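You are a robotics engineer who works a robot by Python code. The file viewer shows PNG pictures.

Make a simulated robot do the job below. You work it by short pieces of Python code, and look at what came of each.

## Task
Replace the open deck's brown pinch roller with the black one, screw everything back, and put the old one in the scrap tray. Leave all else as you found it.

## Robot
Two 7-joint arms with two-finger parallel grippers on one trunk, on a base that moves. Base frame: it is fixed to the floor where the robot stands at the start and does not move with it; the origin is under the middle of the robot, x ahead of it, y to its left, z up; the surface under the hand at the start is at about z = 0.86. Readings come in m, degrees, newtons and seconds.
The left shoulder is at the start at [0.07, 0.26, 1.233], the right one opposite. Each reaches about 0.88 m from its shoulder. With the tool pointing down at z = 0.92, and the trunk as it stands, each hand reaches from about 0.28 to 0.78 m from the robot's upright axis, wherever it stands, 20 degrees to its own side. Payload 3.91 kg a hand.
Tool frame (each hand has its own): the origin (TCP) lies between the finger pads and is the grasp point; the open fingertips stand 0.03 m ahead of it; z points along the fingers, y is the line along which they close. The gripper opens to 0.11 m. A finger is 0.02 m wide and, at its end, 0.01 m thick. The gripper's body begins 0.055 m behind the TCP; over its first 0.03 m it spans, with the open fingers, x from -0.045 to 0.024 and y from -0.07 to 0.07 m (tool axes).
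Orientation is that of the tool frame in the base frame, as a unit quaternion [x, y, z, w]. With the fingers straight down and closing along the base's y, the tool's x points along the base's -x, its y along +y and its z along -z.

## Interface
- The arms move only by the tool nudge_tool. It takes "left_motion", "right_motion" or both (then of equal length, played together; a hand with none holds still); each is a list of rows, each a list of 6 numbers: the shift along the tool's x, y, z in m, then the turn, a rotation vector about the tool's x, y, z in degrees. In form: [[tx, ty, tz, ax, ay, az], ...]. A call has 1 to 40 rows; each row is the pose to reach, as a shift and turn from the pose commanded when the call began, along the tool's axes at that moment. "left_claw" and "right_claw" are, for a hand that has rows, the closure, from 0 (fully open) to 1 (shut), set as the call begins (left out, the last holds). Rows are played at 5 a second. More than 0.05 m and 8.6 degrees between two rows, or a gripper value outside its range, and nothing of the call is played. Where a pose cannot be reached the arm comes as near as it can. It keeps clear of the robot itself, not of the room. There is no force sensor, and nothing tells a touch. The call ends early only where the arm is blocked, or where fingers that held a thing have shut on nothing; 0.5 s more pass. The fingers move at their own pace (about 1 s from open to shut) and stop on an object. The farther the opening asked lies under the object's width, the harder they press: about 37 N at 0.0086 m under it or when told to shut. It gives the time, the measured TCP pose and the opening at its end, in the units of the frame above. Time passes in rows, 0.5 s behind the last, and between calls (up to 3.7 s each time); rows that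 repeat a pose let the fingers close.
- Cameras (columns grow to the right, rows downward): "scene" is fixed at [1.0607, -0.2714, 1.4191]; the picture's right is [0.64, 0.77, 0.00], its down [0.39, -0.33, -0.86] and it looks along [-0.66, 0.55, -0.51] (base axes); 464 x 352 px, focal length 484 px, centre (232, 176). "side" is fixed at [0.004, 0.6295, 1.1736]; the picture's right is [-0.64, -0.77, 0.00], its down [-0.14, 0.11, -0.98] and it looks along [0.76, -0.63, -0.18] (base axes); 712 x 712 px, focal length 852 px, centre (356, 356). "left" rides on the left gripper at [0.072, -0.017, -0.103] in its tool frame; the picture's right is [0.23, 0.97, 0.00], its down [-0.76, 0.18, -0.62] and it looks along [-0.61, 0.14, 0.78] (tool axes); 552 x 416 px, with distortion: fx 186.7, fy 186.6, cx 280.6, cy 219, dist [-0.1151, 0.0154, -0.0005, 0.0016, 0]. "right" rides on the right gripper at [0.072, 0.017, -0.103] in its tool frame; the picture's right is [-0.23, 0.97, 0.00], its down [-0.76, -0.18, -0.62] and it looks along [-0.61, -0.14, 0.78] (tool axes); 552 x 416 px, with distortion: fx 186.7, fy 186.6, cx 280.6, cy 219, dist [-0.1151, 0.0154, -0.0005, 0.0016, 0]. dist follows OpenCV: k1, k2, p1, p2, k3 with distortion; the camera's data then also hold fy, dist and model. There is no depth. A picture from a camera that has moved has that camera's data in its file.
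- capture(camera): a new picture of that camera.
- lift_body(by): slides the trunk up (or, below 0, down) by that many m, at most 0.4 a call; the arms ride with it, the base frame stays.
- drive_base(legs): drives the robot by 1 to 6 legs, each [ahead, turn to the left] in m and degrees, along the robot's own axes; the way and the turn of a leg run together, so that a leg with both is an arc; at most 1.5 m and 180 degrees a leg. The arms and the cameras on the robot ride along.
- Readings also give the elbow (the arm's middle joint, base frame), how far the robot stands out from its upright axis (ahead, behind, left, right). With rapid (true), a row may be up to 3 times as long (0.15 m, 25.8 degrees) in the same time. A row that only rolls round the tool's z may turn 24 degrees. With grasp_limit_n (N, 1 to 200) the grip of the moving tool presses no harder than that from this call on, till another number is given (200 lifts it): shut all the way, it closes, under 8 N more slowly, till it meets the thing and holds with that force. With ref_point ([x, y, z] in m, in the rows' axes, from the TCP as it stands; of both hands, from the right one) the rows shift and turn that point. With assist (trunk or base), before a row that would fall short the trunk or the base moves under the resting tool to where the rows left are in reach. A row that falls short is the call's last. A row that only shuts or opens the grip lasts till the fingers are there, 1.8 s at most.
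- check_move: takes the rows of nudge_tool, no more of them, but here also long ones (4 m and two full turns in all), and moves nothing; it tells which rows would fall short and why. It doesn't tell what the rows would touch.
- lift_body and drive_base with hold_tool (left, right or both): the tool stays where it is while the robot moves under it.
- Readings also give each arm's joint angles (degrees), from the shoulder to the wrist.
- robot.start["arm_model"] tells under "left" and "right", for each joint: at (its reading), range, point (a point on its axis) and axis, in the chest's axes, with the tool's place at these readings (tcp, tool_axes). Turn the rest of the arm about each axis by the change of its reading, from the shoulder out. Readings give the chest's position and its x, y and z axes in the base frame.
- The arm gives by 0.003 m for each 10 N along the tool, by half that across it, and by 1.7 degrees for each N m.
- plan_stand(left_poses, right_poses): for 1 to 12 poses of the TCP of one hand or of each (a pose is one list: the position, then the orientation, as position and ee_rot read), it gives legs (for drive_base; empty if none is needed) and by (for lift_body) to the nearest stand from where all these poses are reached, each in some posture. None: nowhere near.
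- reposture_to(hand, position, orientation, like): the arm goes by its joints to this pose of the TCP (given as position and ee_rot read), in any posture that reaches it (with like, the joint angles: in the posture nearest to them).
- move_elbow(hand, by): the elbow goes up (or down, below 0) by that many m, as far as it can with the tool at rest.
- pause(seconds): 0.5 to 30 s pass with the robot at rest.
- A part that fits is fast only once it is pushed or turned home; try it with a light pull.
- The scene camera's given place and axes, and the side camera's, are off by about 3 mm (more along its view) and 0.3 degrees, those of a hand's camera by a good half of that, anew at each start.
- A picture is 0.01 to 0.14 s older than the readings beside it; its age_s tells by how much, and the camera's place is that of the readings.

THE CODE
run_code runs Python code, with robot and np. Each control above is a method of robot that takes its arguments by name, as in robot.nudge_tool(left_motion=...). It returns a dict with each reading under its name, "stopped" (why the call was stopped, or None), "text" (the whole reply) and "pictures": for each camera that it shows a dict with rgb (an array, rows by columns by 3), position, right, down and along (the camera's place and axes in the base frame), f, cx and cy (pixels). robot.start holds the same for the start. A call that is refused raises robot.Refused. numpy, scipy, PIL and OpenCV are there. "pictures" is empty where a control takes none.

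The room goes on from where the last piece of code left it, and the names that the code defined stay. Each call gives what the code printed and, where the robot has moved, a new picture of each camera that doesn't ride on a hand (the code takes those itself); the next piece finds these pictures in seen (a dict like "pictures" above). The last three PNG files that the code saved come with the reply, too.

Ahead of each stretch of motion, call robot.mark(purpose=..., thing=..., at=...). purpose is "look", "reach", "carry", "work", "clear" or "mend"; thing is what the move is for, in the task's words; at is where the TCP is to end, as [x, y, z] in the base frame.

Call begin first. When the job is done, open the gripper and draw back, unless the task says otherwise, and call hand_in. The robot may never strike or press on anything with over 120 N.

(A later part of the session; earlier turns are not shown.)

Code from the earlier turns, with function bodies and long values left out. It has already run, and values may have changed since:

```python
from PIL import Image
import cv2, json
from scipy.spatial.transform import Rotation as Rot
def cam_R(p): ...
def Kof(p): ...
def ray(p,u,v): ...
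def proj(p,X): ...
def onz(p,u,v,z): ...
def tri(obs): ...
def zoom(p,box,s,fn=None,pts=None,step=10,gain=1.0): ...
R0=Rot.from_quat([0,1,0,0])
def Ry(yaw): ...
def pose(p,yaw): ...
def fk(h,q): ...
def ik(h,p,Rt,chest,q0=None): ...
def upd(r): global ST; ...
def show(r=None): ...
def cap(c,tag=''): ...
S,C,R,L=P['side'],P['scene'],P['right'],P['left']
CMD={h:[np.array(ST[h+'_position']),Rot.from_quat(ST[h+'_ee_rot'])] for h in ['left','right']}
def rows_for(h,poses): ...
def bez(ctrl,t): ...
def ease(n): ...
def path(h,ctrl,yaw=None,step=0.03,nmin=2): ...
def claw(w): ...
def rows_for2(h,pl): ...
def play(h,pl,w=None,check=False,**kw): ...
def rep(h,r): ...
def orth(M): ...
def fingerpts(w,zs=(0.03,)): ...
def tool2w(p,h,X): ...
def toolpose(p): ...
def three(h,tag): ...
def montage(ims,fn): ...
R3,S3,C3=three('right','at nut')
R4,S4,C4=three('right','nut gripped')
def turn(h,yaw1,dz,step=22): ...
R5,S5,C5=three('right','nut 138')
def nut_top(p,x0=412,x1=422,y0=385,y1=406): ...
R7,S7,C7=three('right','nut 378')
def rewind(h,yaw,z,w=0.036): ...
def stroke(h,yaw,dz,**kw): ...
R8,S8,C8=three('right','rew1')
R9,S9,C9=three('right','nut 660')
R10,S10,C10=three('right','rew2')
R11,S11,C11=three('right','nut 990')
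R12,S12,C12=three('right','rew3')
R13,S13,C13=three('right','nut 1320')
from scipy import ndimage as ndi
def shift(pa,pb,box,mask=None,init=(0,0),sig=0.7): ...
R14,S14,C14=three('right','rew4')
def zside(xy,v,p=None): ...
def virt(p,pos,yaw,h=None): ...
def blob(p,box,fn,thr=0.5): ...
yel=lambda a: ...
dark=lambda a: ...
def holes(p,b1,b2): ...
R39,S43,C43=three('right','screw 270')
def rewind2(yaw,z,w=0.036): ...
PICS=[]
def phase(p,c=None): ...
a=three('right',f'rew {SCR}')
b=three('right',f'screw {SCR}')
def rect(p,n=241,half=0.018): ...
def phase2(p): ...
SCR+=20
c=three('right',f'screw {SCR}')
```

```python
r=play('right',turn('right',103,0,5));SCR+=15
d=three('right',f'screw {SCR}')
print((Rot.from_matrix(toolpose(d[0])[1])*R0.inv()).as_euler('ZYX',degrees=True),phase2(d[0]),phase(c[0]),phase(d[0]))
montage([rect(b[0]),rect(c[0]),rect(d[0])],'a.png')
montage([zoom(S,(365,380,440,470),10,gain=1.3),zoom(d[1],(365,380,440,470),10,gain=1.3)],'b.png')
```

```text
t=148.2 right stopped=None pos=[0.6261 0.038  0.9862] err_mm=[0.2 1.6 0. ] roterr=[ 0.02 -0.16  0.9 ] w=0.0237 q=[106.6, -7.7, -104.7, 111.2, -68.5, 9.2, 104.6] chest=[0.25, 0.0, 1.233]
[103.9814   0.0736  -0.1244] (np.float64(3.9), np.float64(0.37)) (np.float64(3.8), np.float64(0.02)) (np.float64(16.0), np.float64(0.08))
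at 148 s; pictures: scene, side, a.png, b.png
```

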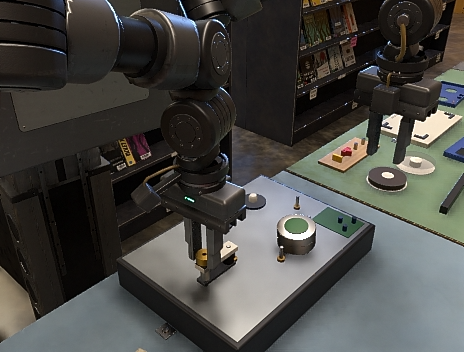

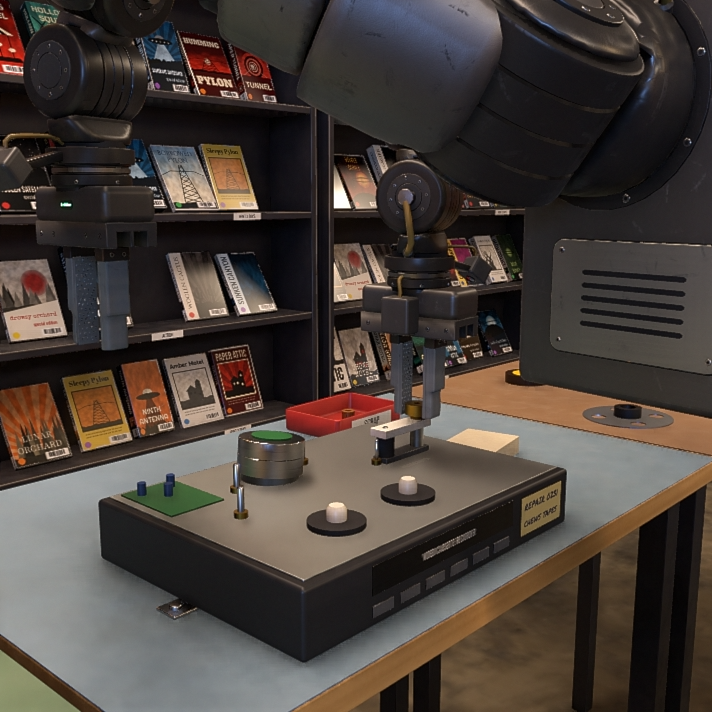

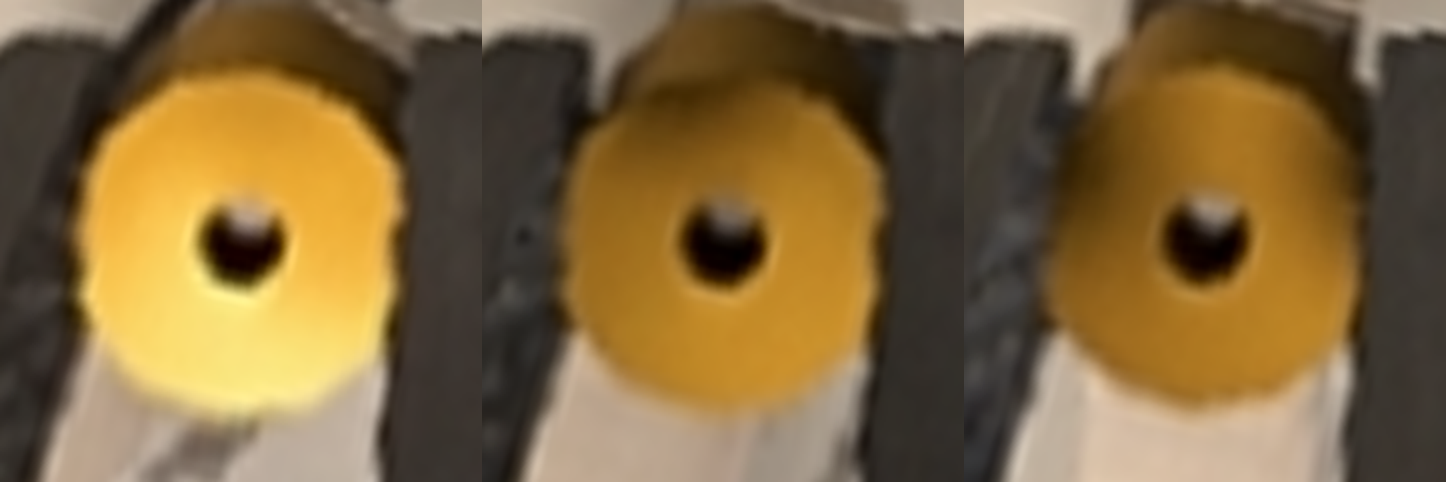

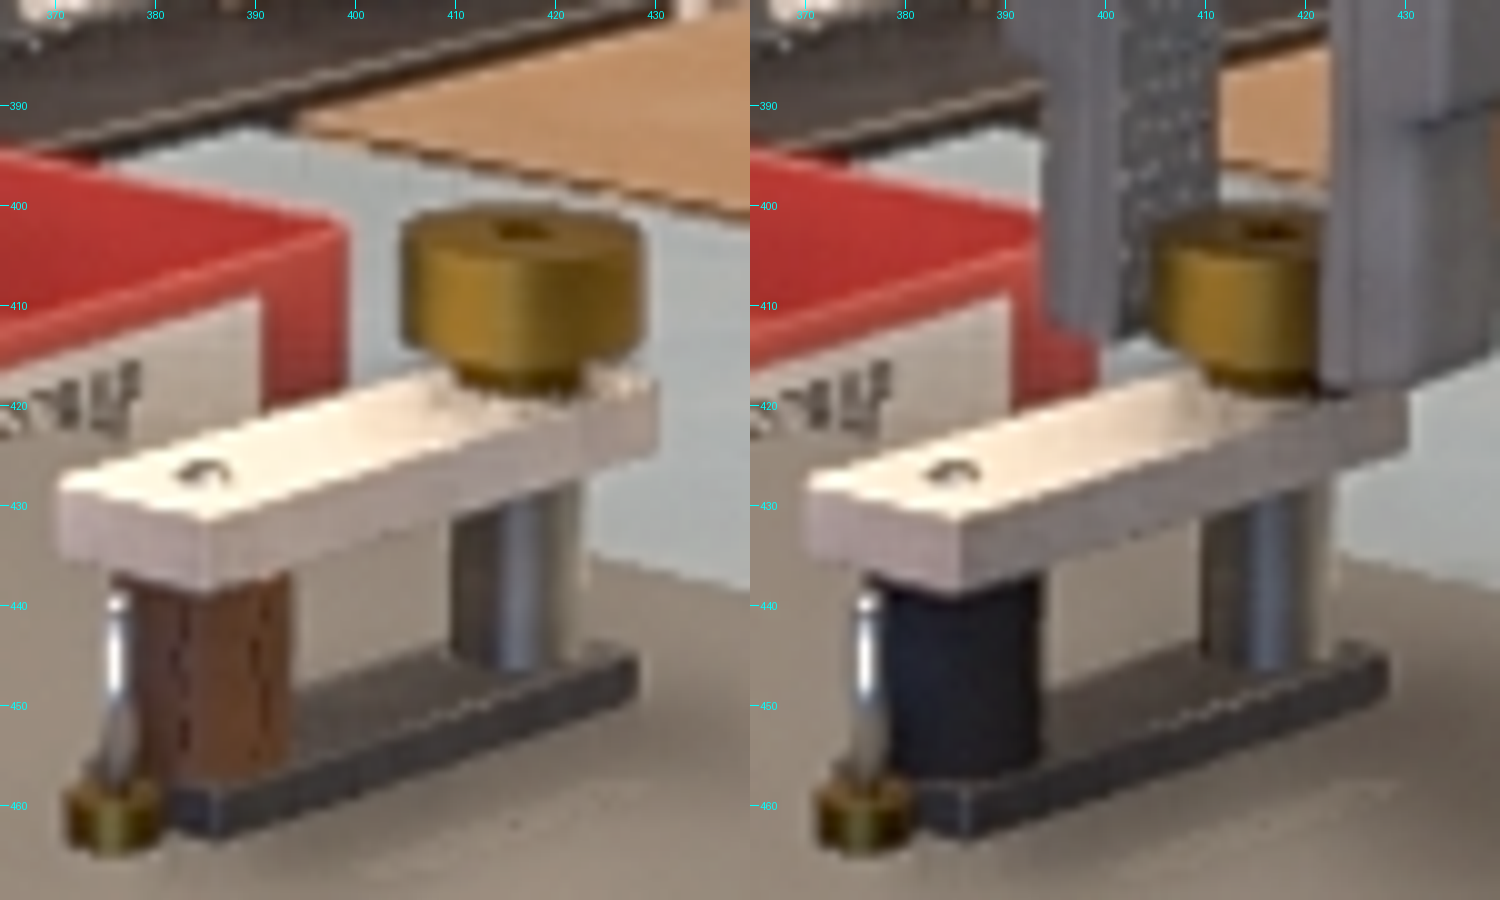

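```python
p0=CMD['right'][0].copy()
r=play('right',[(p0+[0,0,0.0025],103)])
e=three('right','pull')
dn=shift(d[1],e[1],(406,399,420,420));dp=shift(d[1],e[1],(368,420,400,440));print('nut',dn,'plate',dp)
if abs(dn[0][1])<0.5:
    robot.mark(purpose='clear',thing='thumb nut',at=[0.62,-0.12,1.10])
    CMD['right'][0]=p0+[0,0,0.022]
    pl2=path('right',[[p0[0],p0[1],1.09],[0.62,-0.12,1.10]],step=0.035)
    CMD['right'][0]=p0+[0,0,0.0025]
    r=play('right',[(p0+[0,0,0.0025],103),(p0+[0,0,0.011],103),(p0+[0,0,0.022],103)]+pl2,w=0.07)
    f=three('right','end');Lf=cap('left','end')
    print('nut vs start',shift(S,f[1],(404,398,430,420)),shift(C,f[2],(194,246,214,268)))
    montage([zoom(S,(365,390,440,470),10,gain=1.3),zoom(f[1],(365,390,440,470),10,gain=1.3)],'a.png')
    Image.fromarray(f[0]['rgb']).resize((1104,832),Image.LANCZOS).save('r.png')
    montage([zoom(C,(185,230,245,295),11,gain=1.3),zoom(f[2],(185,230,245,295),11,gain=1.3)],'c.png')
```

```text
t=148.5 right stopped=None pos=[0.6261 0.038  0.9862] err_mm=[ 0.2  1.6 -2.5] roterr=[-0.12 -0.34  0.65] w=0.0234 q=[106.6, -7.7, -104.7, 111.3, -68.5, 9.2, 104.9] chest=[0.2503, 0.0002, 1.2329]
nut (array([-0.05,  0.  ]), 1.6) plate (array([-0., -0.]), 0.8)
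t=152.0 right stopped=None pos=[ 0.6184 -0.1204  1.1009] err_mm=[-1.6 -0.4  0.9] roterr=[-0.05 -0.25 -0.09] w=0.0695 q=[123.3, 19.0, -100.8, 133.8, -68.0, 22.6, 103.4] chest=[0.2505, 0.0002, 1.2319]
nut vs start (array([0.02, 0.01]), 3.5) (array([-0.04,  0.04]), 7.2)
at 152 s; pictures: scene, side, a.png, r.png, c.png
```

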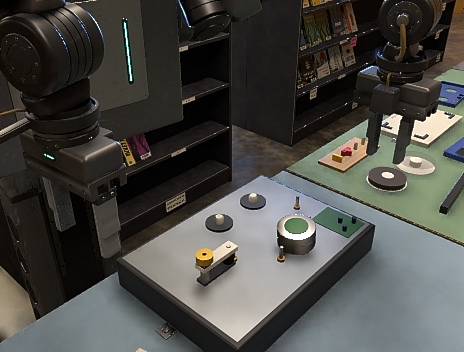

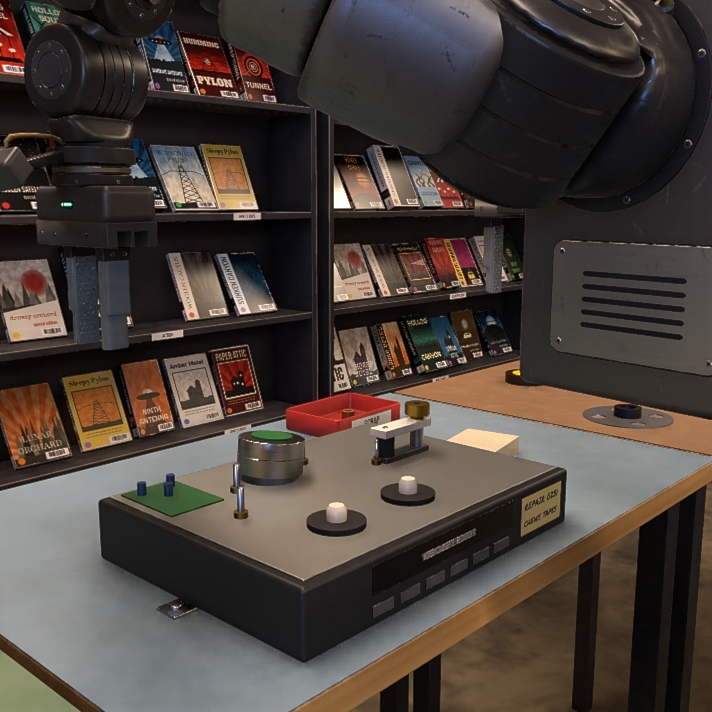

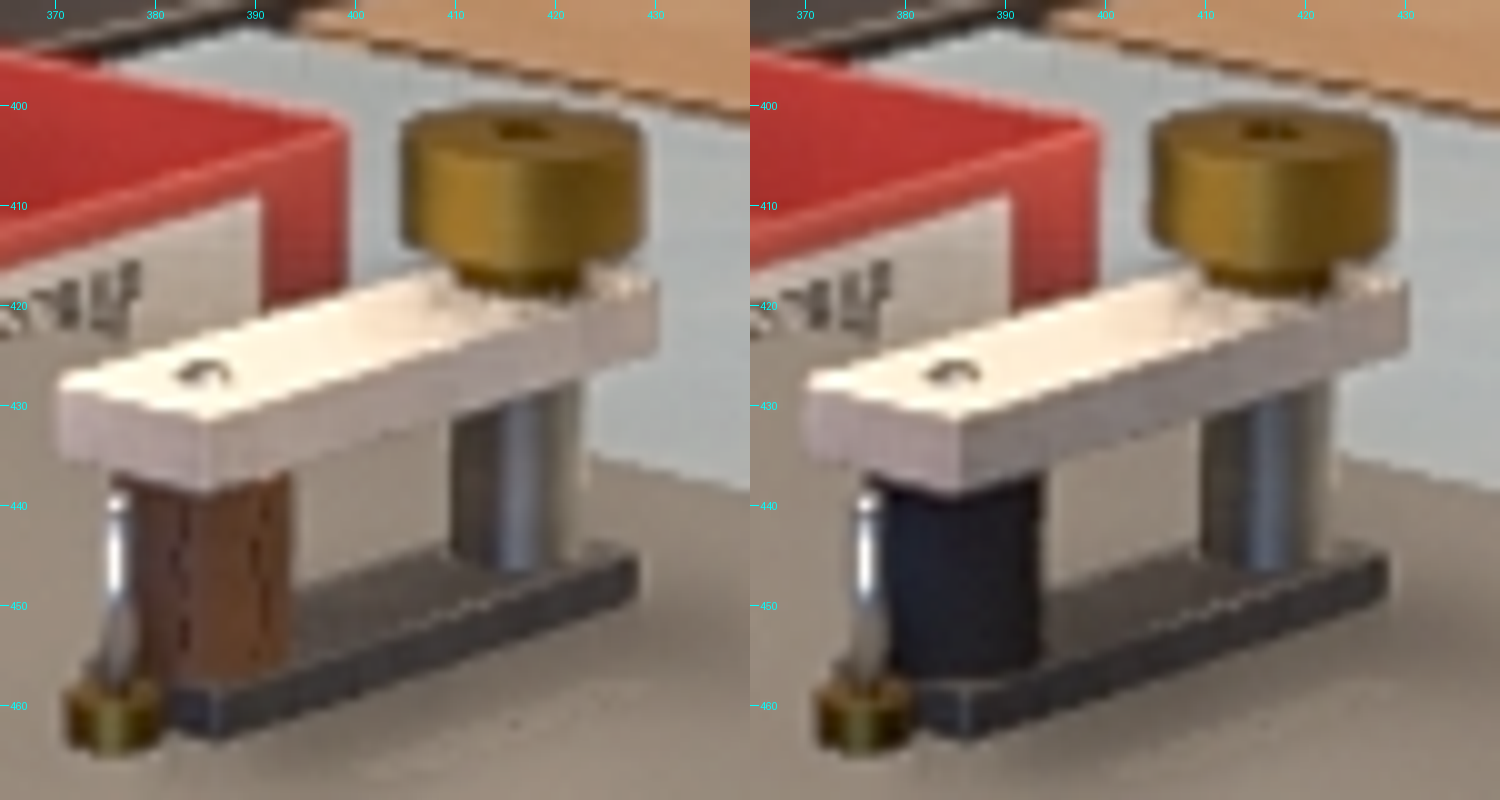

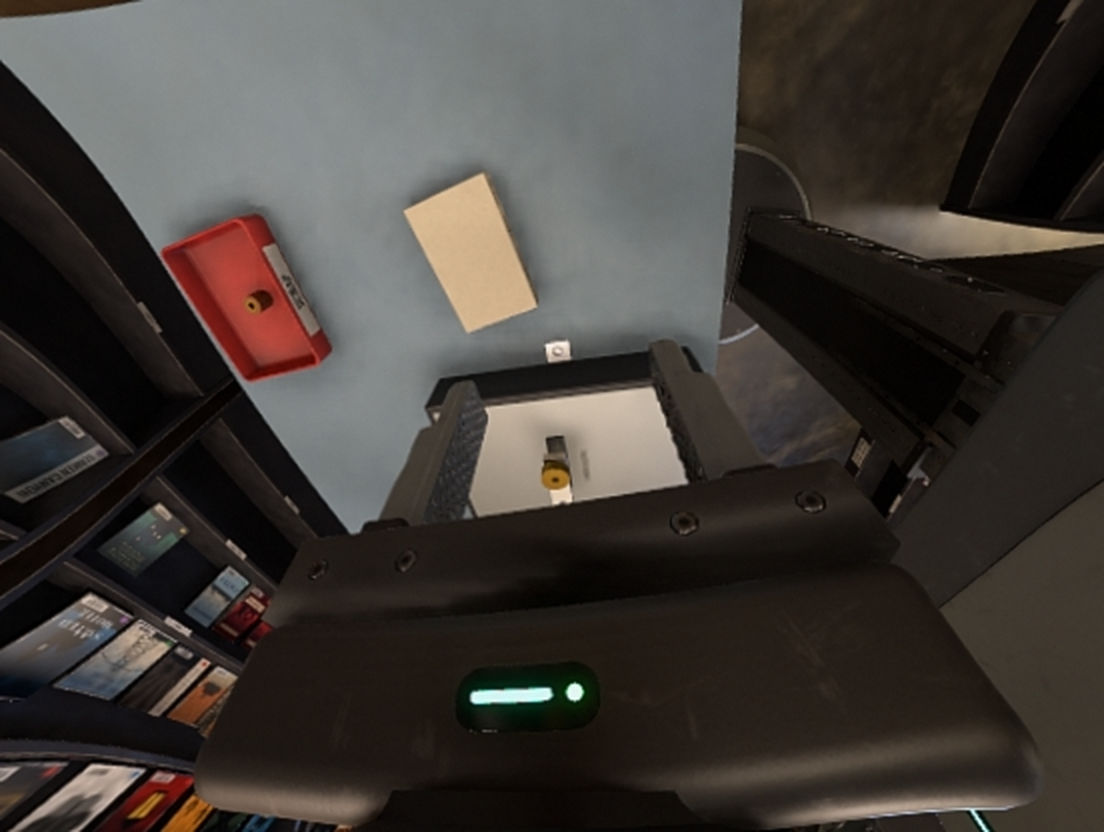

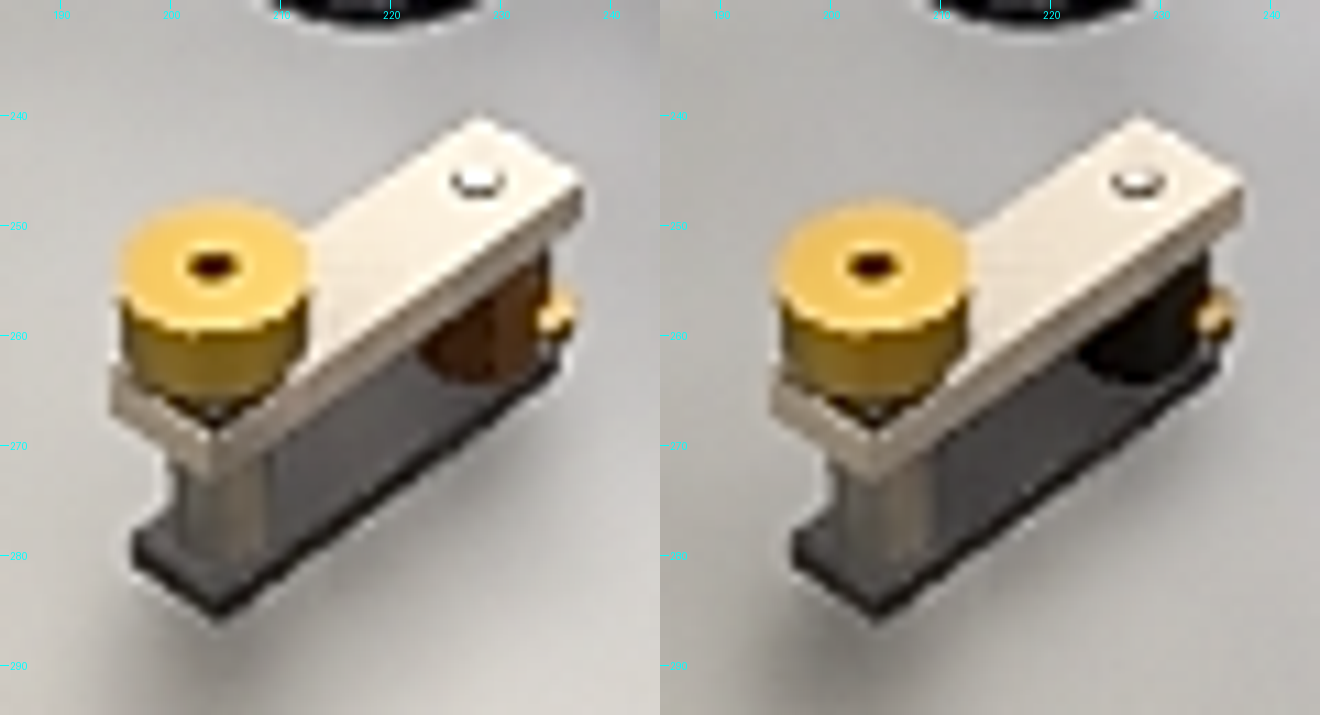

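Request:
hand_in()

```text
Handed in.
```

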